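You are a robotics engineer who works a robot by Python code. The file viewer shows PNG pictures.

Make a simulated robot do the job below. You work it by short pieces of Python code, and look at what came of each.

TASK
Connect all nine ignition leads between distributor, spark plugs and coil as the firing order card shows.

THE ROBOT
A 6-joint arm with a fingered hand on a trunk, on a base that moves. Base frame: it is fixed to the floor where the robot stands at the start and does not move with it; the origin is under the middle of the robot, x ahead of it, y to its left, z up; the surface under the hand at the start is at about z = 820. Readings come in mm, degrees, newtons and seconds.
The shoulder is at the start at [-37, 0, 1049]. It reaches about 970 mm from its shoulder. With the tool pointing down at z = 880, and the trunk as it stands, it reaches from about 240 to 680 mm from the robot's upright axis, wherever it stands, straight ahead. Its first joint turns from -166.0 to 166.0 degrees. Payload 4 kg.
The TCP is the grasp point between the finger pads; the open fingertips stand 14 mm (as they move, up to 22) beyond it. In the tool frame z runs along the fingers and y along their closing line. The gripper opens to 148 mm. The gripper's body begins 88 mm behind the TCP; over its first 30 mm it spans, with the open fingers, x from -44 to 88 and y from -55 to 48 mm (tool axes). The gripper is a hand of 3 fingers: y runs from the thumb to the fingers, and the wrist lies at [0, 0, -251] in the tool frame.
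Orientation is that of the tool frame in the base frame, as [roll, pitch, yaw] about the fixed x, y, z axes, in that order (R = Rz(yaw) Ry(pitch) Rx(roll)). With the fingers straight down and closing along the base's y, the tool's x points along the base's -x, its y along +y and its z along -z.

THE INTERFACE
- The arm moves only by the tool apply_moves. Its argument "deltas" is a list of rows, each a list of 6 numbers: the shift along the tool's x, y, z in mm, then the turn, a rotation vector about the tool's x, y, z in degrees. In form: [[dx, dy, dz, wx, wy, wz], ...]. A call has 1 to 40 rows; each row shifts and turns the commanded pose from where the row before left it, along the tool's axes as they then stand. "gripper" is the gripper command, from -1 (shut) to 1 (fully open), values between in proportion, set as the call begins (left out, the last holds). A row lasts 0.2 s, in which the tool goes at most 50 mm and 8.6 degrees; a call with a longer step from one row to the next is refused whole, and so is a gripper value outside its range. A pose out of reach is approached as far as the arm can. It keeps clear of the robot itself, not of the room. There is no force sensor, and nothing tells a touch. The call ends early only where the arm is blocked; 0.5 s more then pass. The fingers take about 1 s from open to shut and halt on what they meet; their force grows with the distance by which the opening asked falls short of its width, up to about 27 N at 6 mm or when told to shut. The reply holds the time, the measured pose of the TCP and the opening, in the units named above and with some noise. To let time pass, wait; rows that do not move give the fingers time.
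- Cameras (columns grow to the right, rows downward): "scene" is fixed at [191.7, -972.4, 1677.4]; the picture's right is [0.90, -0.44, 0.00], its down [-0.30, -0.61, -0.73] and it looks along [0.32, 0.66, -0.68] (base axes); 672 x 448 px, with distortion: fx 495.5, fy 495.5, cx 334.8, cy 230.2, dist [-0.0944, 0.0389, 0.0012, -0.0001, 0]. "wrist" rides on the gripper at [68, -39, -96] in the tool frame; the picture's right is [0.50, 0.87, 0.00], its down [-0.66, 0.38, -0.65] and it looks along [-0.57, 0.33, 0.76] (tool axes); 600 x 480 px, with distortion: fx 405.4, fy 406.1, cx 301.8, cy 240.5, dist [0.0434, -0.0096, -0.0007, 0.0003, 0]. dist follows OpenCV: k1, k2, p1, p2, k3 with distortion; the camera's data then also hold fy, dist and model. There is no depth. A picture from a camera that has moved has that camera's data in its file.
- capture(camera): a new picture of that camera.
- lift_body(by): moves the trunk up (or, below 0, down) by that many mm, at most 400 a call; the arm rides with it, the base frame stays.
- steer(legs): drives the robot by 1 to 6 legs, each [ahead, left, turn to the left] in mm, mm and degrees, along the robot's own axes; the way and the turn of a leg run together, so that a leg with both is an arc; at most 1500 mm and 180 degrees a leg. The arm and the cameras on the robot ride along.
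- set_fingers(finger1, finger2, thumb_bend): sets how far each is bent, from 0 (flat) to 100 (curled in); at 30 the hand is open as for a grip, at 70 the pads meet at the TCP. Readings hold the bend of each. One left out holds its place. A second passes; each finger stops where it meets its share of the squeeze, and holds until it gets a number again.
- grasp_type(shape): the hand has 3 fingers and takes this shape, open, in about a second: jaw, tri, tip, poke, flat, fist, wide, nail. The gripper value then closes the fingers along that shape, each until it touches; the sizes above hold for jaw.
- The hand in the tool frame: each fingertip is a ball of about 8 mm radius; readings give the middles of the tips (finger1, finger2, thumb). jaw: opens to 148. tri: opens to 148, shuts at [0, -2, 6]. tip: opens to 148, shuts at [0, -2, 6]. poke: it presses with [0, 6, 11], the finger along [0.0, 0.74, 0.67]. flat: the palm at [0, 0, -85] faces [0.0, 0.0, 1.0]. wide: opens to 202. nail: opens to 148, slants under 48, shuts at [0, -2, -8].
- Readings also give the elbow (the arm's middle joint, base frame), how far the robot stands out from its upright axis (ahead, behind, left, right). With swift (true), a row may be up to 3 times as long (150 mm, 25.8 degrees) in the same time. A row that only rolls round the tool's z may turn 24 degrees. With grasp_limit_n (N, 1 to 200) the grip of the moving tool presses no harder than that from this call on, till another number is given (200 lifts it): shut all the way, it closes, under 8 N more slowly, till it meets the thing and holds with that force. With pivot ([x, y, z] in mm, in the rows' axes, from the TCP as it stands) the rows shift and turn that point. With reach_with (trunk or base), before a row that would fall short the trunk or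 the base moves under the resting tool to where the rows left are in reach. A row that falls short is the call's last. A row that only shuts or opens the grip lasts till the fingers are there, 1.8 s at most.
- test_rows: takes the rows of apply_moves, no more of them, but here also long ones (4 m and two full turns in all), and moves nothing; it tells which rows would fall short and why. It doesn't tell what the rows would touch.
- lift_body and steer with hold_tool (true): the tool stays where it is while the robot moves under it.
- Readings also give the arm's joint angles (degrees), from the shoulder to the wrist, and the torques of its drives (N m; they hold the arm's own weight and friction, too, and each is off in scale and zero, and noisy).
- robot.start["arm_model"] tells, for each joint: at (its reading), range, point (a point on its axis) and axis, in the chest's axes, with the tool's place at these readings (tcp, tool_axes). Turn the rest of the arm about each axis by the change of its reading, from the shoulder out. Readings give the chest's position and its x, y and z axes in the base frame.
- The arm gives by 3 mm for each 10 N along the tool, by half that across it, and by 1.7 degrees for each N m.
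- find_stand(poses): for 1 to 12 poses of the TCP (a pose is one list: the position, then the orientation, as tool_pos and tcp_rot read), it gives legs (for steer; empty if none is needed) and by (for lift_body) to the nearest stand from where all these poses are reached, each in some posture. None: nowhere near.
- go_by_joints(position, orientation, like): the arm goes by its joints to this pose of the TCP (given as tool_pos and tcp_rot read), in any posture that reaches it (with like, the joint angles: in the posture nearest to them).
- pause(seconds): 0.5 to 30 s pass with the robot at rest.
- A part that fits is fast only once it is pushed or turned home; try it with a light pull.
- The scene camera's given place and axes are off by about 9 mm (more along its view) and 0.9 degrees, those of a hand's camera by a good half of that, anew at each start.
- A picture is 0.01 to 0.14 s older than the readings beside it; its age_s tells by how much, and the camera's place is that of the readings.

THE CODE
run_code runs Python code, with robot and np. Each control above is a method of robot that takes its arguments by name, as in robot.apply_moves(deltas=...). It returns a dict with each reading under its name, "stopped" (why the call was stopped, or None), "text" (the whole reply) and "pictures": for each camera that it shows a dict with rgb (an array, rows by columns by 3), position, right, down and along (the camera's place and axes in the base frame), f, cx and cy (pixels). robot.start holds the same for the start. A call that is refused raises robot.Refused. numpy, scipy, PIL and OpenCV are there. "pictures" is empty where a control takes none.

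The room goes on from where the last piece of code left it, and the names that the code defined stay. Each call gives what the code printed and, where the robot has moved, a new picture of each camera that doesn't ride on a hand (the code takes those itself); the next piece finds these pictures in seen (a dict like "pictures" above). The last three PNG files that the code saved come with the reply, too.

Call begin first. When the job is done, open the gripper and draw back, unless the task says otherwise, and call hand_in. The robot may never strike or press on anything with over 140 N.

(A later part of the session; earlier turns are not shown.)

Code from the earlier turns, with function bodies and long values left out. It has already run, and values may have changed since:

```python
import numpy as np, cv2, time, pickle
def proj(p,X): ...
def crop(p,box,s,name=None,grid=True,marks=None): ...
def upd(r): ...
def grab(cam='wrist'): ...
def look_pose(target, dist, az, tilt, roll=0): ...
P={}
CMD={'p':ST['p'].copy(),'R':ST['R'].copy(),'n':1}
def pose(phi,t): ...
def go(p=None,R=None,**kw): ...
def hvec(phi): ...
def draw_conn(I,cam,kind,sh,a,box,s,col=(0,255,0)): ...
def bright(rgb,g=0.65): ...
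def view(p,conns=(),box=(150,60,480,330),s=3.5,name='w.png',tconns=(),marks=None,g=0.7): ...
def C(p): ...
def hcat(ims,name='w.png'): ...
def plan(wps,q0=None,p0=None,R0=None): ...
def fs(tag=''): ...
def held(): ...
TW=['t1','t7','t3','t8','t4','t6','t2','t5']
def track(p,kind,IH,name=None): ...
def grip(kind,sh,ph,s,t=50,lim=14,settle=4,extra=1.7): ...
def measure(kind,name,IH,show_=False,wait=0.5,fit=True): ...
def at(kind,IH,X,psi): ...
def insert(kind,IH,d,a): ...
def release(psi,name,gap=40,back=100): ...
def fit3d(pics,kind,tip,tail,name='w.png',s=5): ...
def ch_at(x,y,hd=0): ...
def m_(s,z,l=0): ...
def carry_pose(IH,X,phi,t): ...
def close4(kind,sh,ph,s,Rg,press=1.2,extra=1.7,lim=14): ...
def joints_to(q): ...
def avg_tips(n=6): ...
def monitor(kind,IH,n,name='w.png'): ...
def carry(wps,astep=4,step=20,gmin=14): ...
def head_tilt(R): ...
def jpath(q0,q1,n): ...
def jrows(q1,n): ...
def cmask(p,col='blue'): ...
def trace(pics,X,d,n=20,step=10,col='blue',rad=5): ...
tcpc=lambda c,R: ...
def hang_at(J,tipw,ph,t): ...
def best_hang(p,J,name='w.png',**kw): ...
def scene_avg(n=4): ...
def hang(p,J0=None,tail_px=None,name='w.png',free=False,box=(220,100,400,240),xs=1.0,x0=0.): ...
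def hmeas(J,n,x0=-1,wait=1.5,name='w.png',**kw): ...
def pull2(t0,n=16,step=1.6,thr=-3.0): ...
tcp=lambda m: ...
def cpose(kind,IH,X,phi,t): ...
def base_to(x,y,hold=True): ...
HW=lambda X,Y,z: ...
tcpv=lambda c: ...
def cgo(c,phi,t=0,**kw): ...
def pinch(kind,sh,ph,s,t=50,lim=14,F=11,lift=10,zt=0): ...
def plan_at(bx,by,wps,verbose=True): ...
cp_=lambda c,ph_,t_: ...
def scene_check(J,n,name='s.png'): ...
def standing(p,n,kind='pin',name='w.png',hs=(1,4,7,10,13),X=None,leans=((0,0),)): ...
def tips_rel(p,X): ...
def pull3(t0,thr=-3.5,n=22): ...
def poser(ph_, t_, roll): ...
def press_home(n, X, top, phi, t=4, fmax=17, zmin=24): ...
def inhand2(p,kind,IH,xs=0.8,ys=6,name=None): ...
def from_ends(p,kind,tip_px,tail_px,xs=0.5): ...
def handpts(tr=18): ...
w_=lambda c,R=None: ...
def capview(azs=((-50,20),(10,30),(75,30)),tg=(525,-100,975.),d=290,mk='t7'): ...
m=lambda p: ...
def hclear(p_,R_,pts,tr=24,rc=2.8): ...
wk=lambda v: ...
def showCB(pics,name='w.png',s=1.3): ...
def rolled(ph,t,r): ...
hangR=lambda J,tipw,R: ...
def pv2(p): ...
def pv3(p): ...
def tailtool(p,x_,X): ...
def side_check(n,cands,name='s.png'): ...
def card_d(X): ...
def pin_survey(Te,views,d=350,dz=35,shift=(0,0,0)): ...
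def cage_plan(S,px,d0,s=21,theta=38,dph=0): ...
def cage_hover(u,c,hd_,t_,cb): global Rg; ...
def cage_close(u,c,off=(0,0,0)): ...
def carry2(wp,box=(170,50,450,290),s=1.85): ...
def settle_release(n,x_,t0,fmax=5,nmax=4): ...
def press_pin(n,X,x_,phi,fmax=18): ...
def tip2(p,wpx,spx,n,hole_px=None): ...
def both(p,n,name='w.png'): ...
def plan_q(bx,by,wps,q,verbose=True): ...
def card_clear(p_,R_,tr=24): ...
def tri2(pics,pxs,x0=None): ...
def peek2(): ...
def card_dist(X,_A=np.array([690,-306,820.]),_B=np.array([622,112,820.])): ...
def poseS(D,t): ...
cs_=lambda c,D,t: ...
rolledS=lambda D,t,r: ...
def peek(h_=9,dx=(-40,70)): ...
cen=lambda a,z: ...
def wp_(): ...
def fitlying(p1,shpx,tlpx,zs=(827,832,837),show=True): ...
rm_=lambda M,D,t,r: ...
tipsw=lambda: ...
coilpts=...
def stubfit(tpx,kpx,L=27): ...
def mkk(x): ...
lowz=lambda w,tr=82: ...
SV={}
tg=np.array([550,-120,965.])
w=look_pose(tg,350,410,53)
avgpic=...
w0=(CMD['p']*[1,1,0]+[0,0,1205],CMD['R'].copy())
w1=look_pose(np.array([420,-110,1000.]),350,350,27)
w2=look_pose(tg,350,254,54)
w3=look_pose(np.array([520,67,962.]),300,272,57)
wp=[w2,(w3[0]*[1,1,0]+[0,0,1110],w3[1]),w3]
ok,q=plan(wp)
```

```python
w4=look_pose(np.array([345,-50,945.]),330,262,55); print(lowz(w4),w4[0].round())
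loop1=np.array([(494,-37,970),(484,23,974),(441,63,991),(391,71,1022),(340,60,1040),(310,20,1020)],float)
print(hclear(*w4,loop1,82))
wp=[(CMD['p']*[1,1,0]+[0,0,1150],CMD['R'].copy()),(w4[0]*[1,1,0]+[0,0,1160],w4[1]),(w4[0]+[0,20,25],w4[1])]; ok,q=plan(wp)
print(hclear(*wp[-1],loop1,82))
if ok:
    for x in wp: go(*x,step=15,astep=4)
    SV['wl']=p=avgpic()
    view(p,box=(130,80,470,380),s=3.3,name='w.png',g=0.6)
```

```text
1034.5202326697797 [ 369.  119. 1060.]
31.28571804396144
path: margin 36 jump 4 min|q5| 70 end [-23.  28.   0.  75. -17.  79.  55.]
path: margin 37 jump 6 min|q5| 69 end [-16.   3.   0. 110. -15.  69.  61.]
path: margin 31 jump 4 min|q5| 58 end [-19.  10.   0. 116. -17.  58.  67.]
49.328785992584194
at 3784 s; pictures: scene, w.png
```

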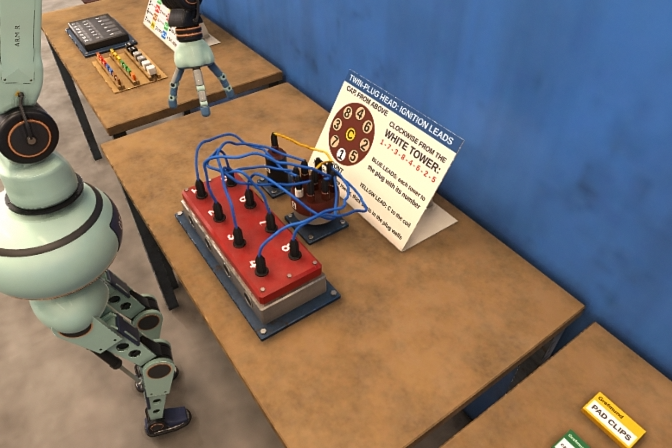

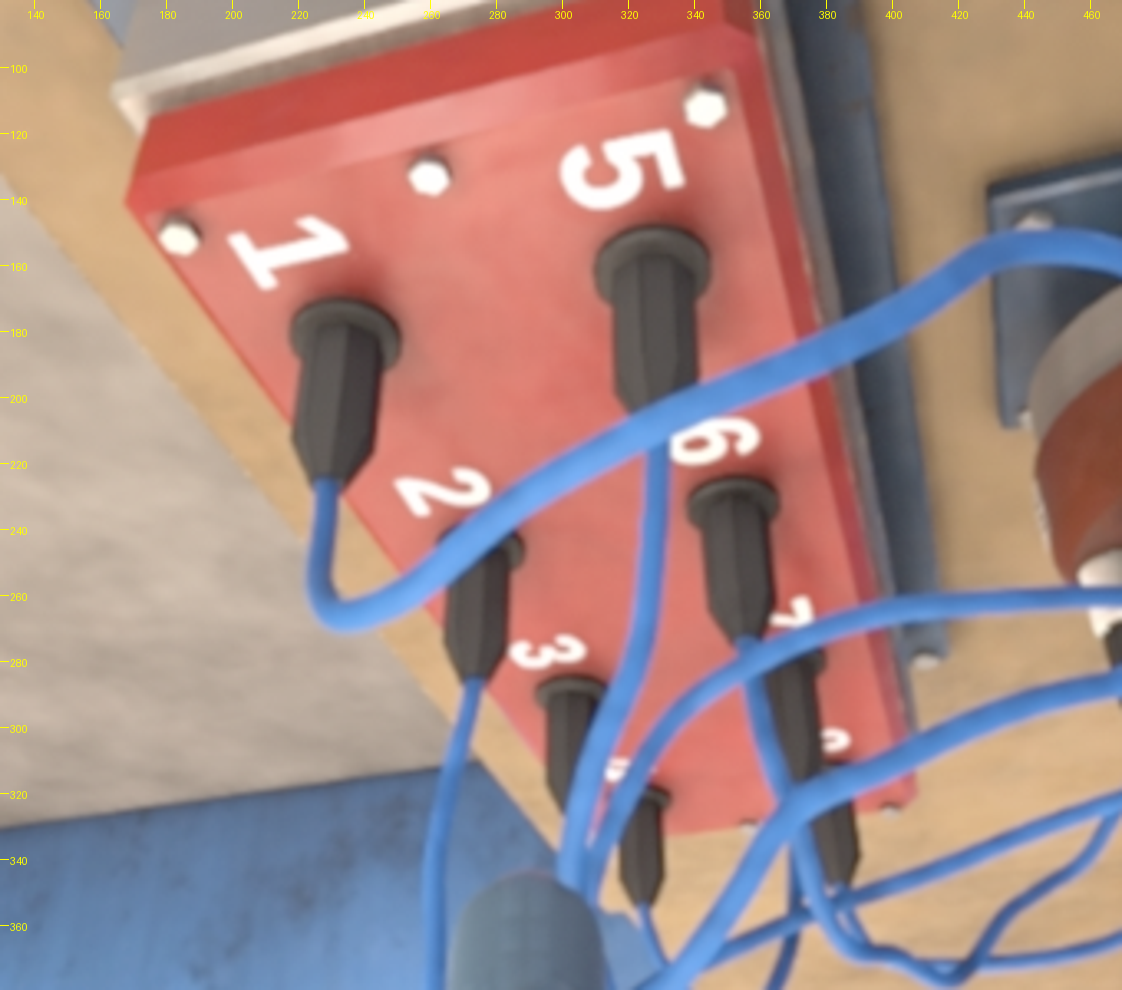

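```python
def boot_tiles(p,names,s=6):
    cam=C(p); T_=[]
    for k in names:
        c=proj(cam,P[k]+[0,0,18]); dist=np.linalg.norm(P[k]-cam['position']); r=round(405/dist*34); box=np.array([round(c[0])-r*0.7,round(c[1])-r,round(c[0])+r*0.7,round(c[1])+r]).round(); sc=380/(2*r)
        I=crop(bright(p['rgb'],0.55),box,sc); draw_conn(I,cam,'boot',P[k],np.array([0,0,-1.]),box,sc)
        from PIL import ImageDraw
        dr=ImageDraw.Draw(I); pts=[tuple((proj(cam,P[k]+15*hvec(a))-box[:2]+0.5)*sc) for a in range(0,361,15)]; dr.line(pts,fill=(255,255,0)); dr.text((4,360),k,fill=(255,255,255)); T_.append(I)
    return T_
hcat(boot_tiles(SV['wl'],['w1','w5','w2','w6','w3','w4','w8']),'w.png')
hcat(boot_tiles(SV['l'],['w6','w3','w7','w4','w8'])+boot_tiles(SV['r'],['w7','w6']),'s.png')
```

```text
at 3784 s; pictures: w.png, s.png
```

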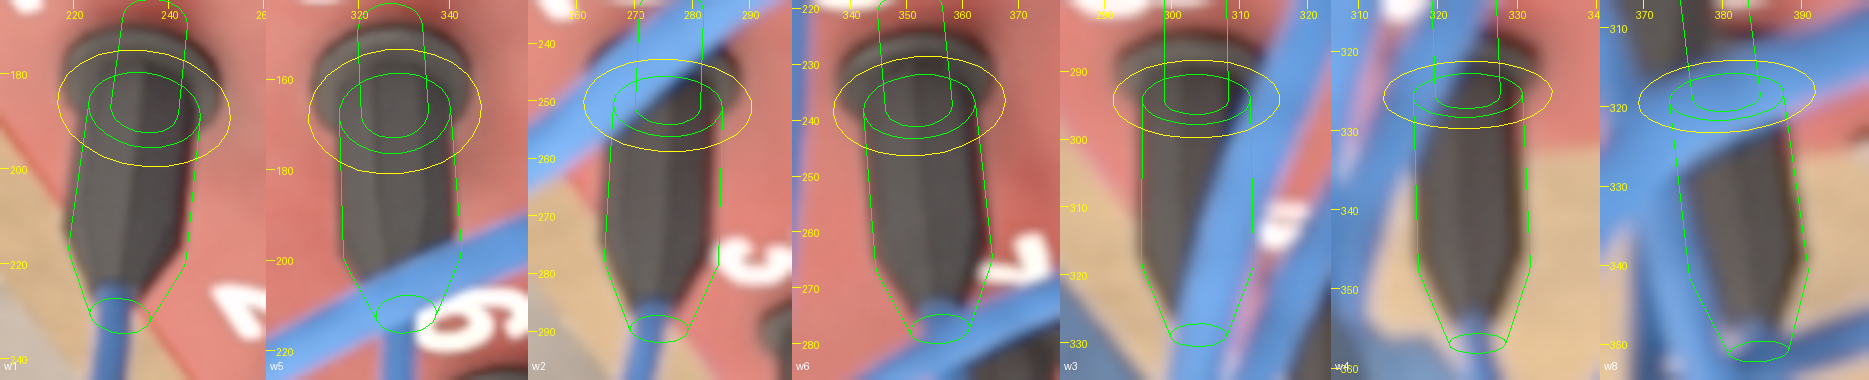

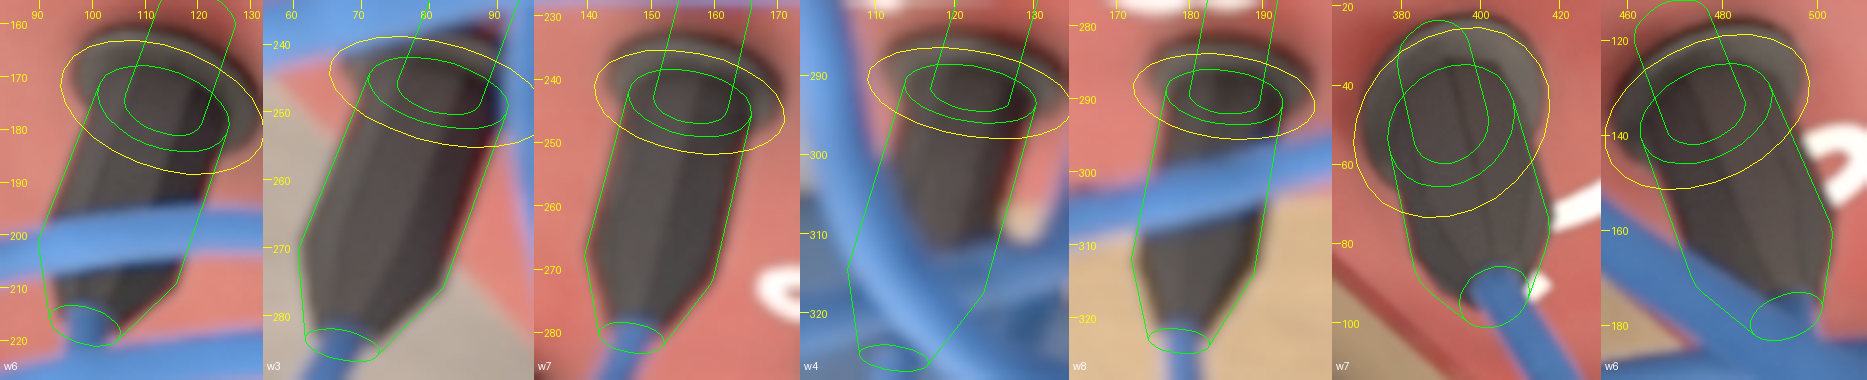

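```python
T_=[]
for k in ('l','l2'):
    p=SV[k]; c=proj(C(p),tg+[0,0,5]); T_.append(view(p,[('pin',P[t],np.array([0,0,-1.])) for t in TW+['tC']],box=(c[0]-75,c[1]-60,c[0]+75,c[1]+60),s=6,name=None,g=0.55))
hcat(T_,'w.png')
Rr=pose(150,5)
wp=[(CMD['p']*[1,1,0]+[0,20,1170],CMD['R'].copy()),(np.array([300,300,1170.]),Rr)]; ok,q=plan(wp)
if ok:
    for x in wp: go(*x,step=15,astep=4,g=1)
upd(robot.pause(seconds=5)); fs()
ps=robot.capture(camera='scene')['pictures']['scene']
hcat([crop(robot.start['pictures']['scene'],(0,0,672,448),1.4),crop(ps,(0,0,672,448),1.4)],'s.png')
```

```text
path: margin 34 jump 5 min|q5| 63 end [-22.   5.   0. 107. -15.  72.  65.]
path: margin 37 jump 3 min|q5| 67 end [-35.   2.   0. 110.   2.  67.  64.]
 147.2 [30.0, 30.0, 30.0] [[70.9, 40.8, 5.7], [-71.2, 41.1, 5.7], [0.0, -82.1, 6.5]]
at 3794 s; pictures: scene, w.png, s.png
```

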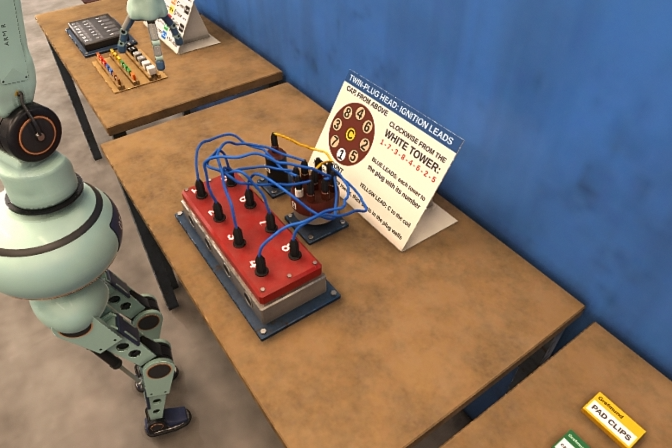

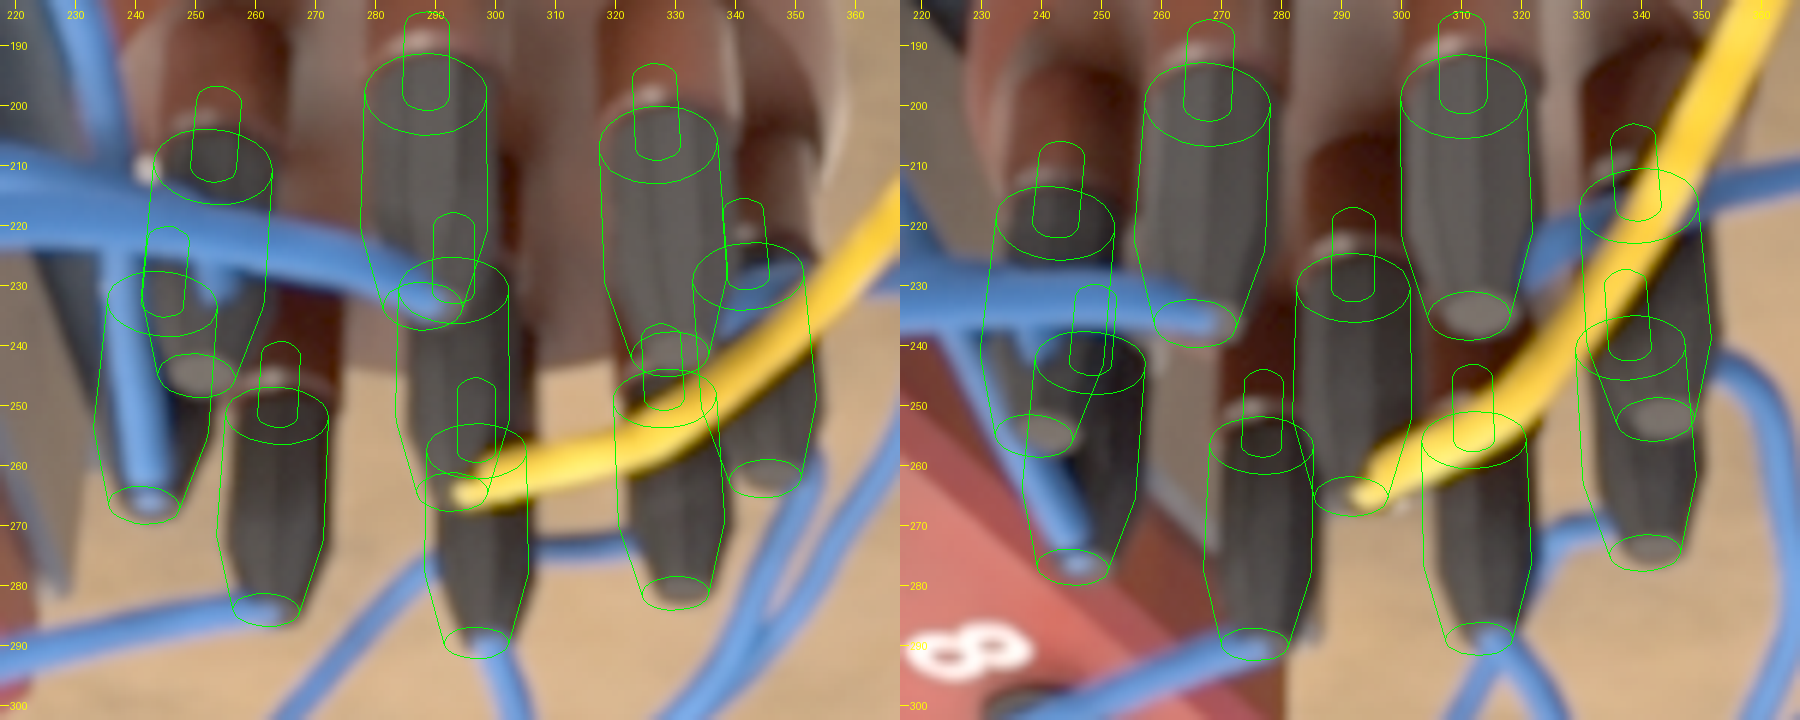

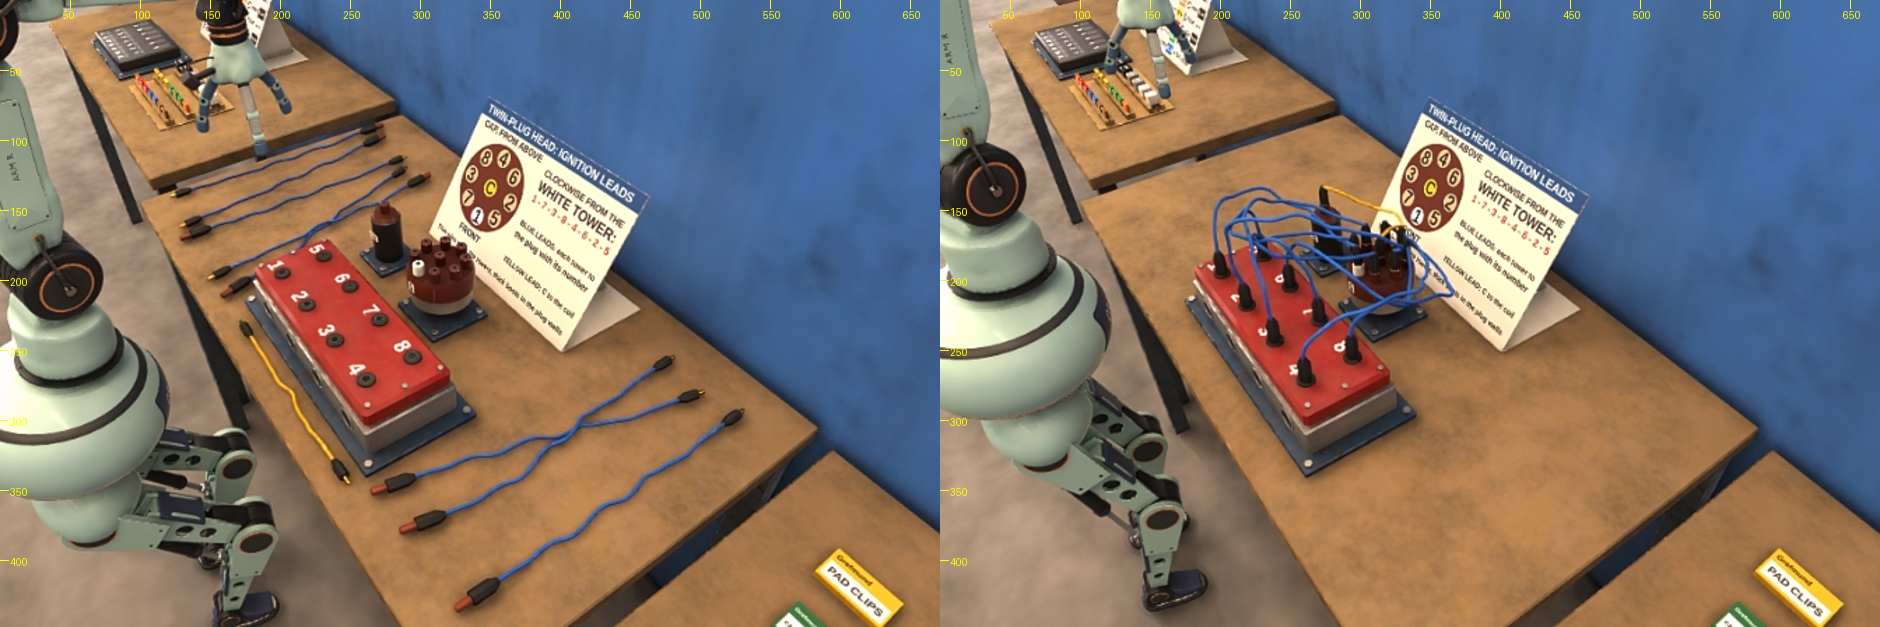

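Request:
hand_in()

```text
Handed in.
```

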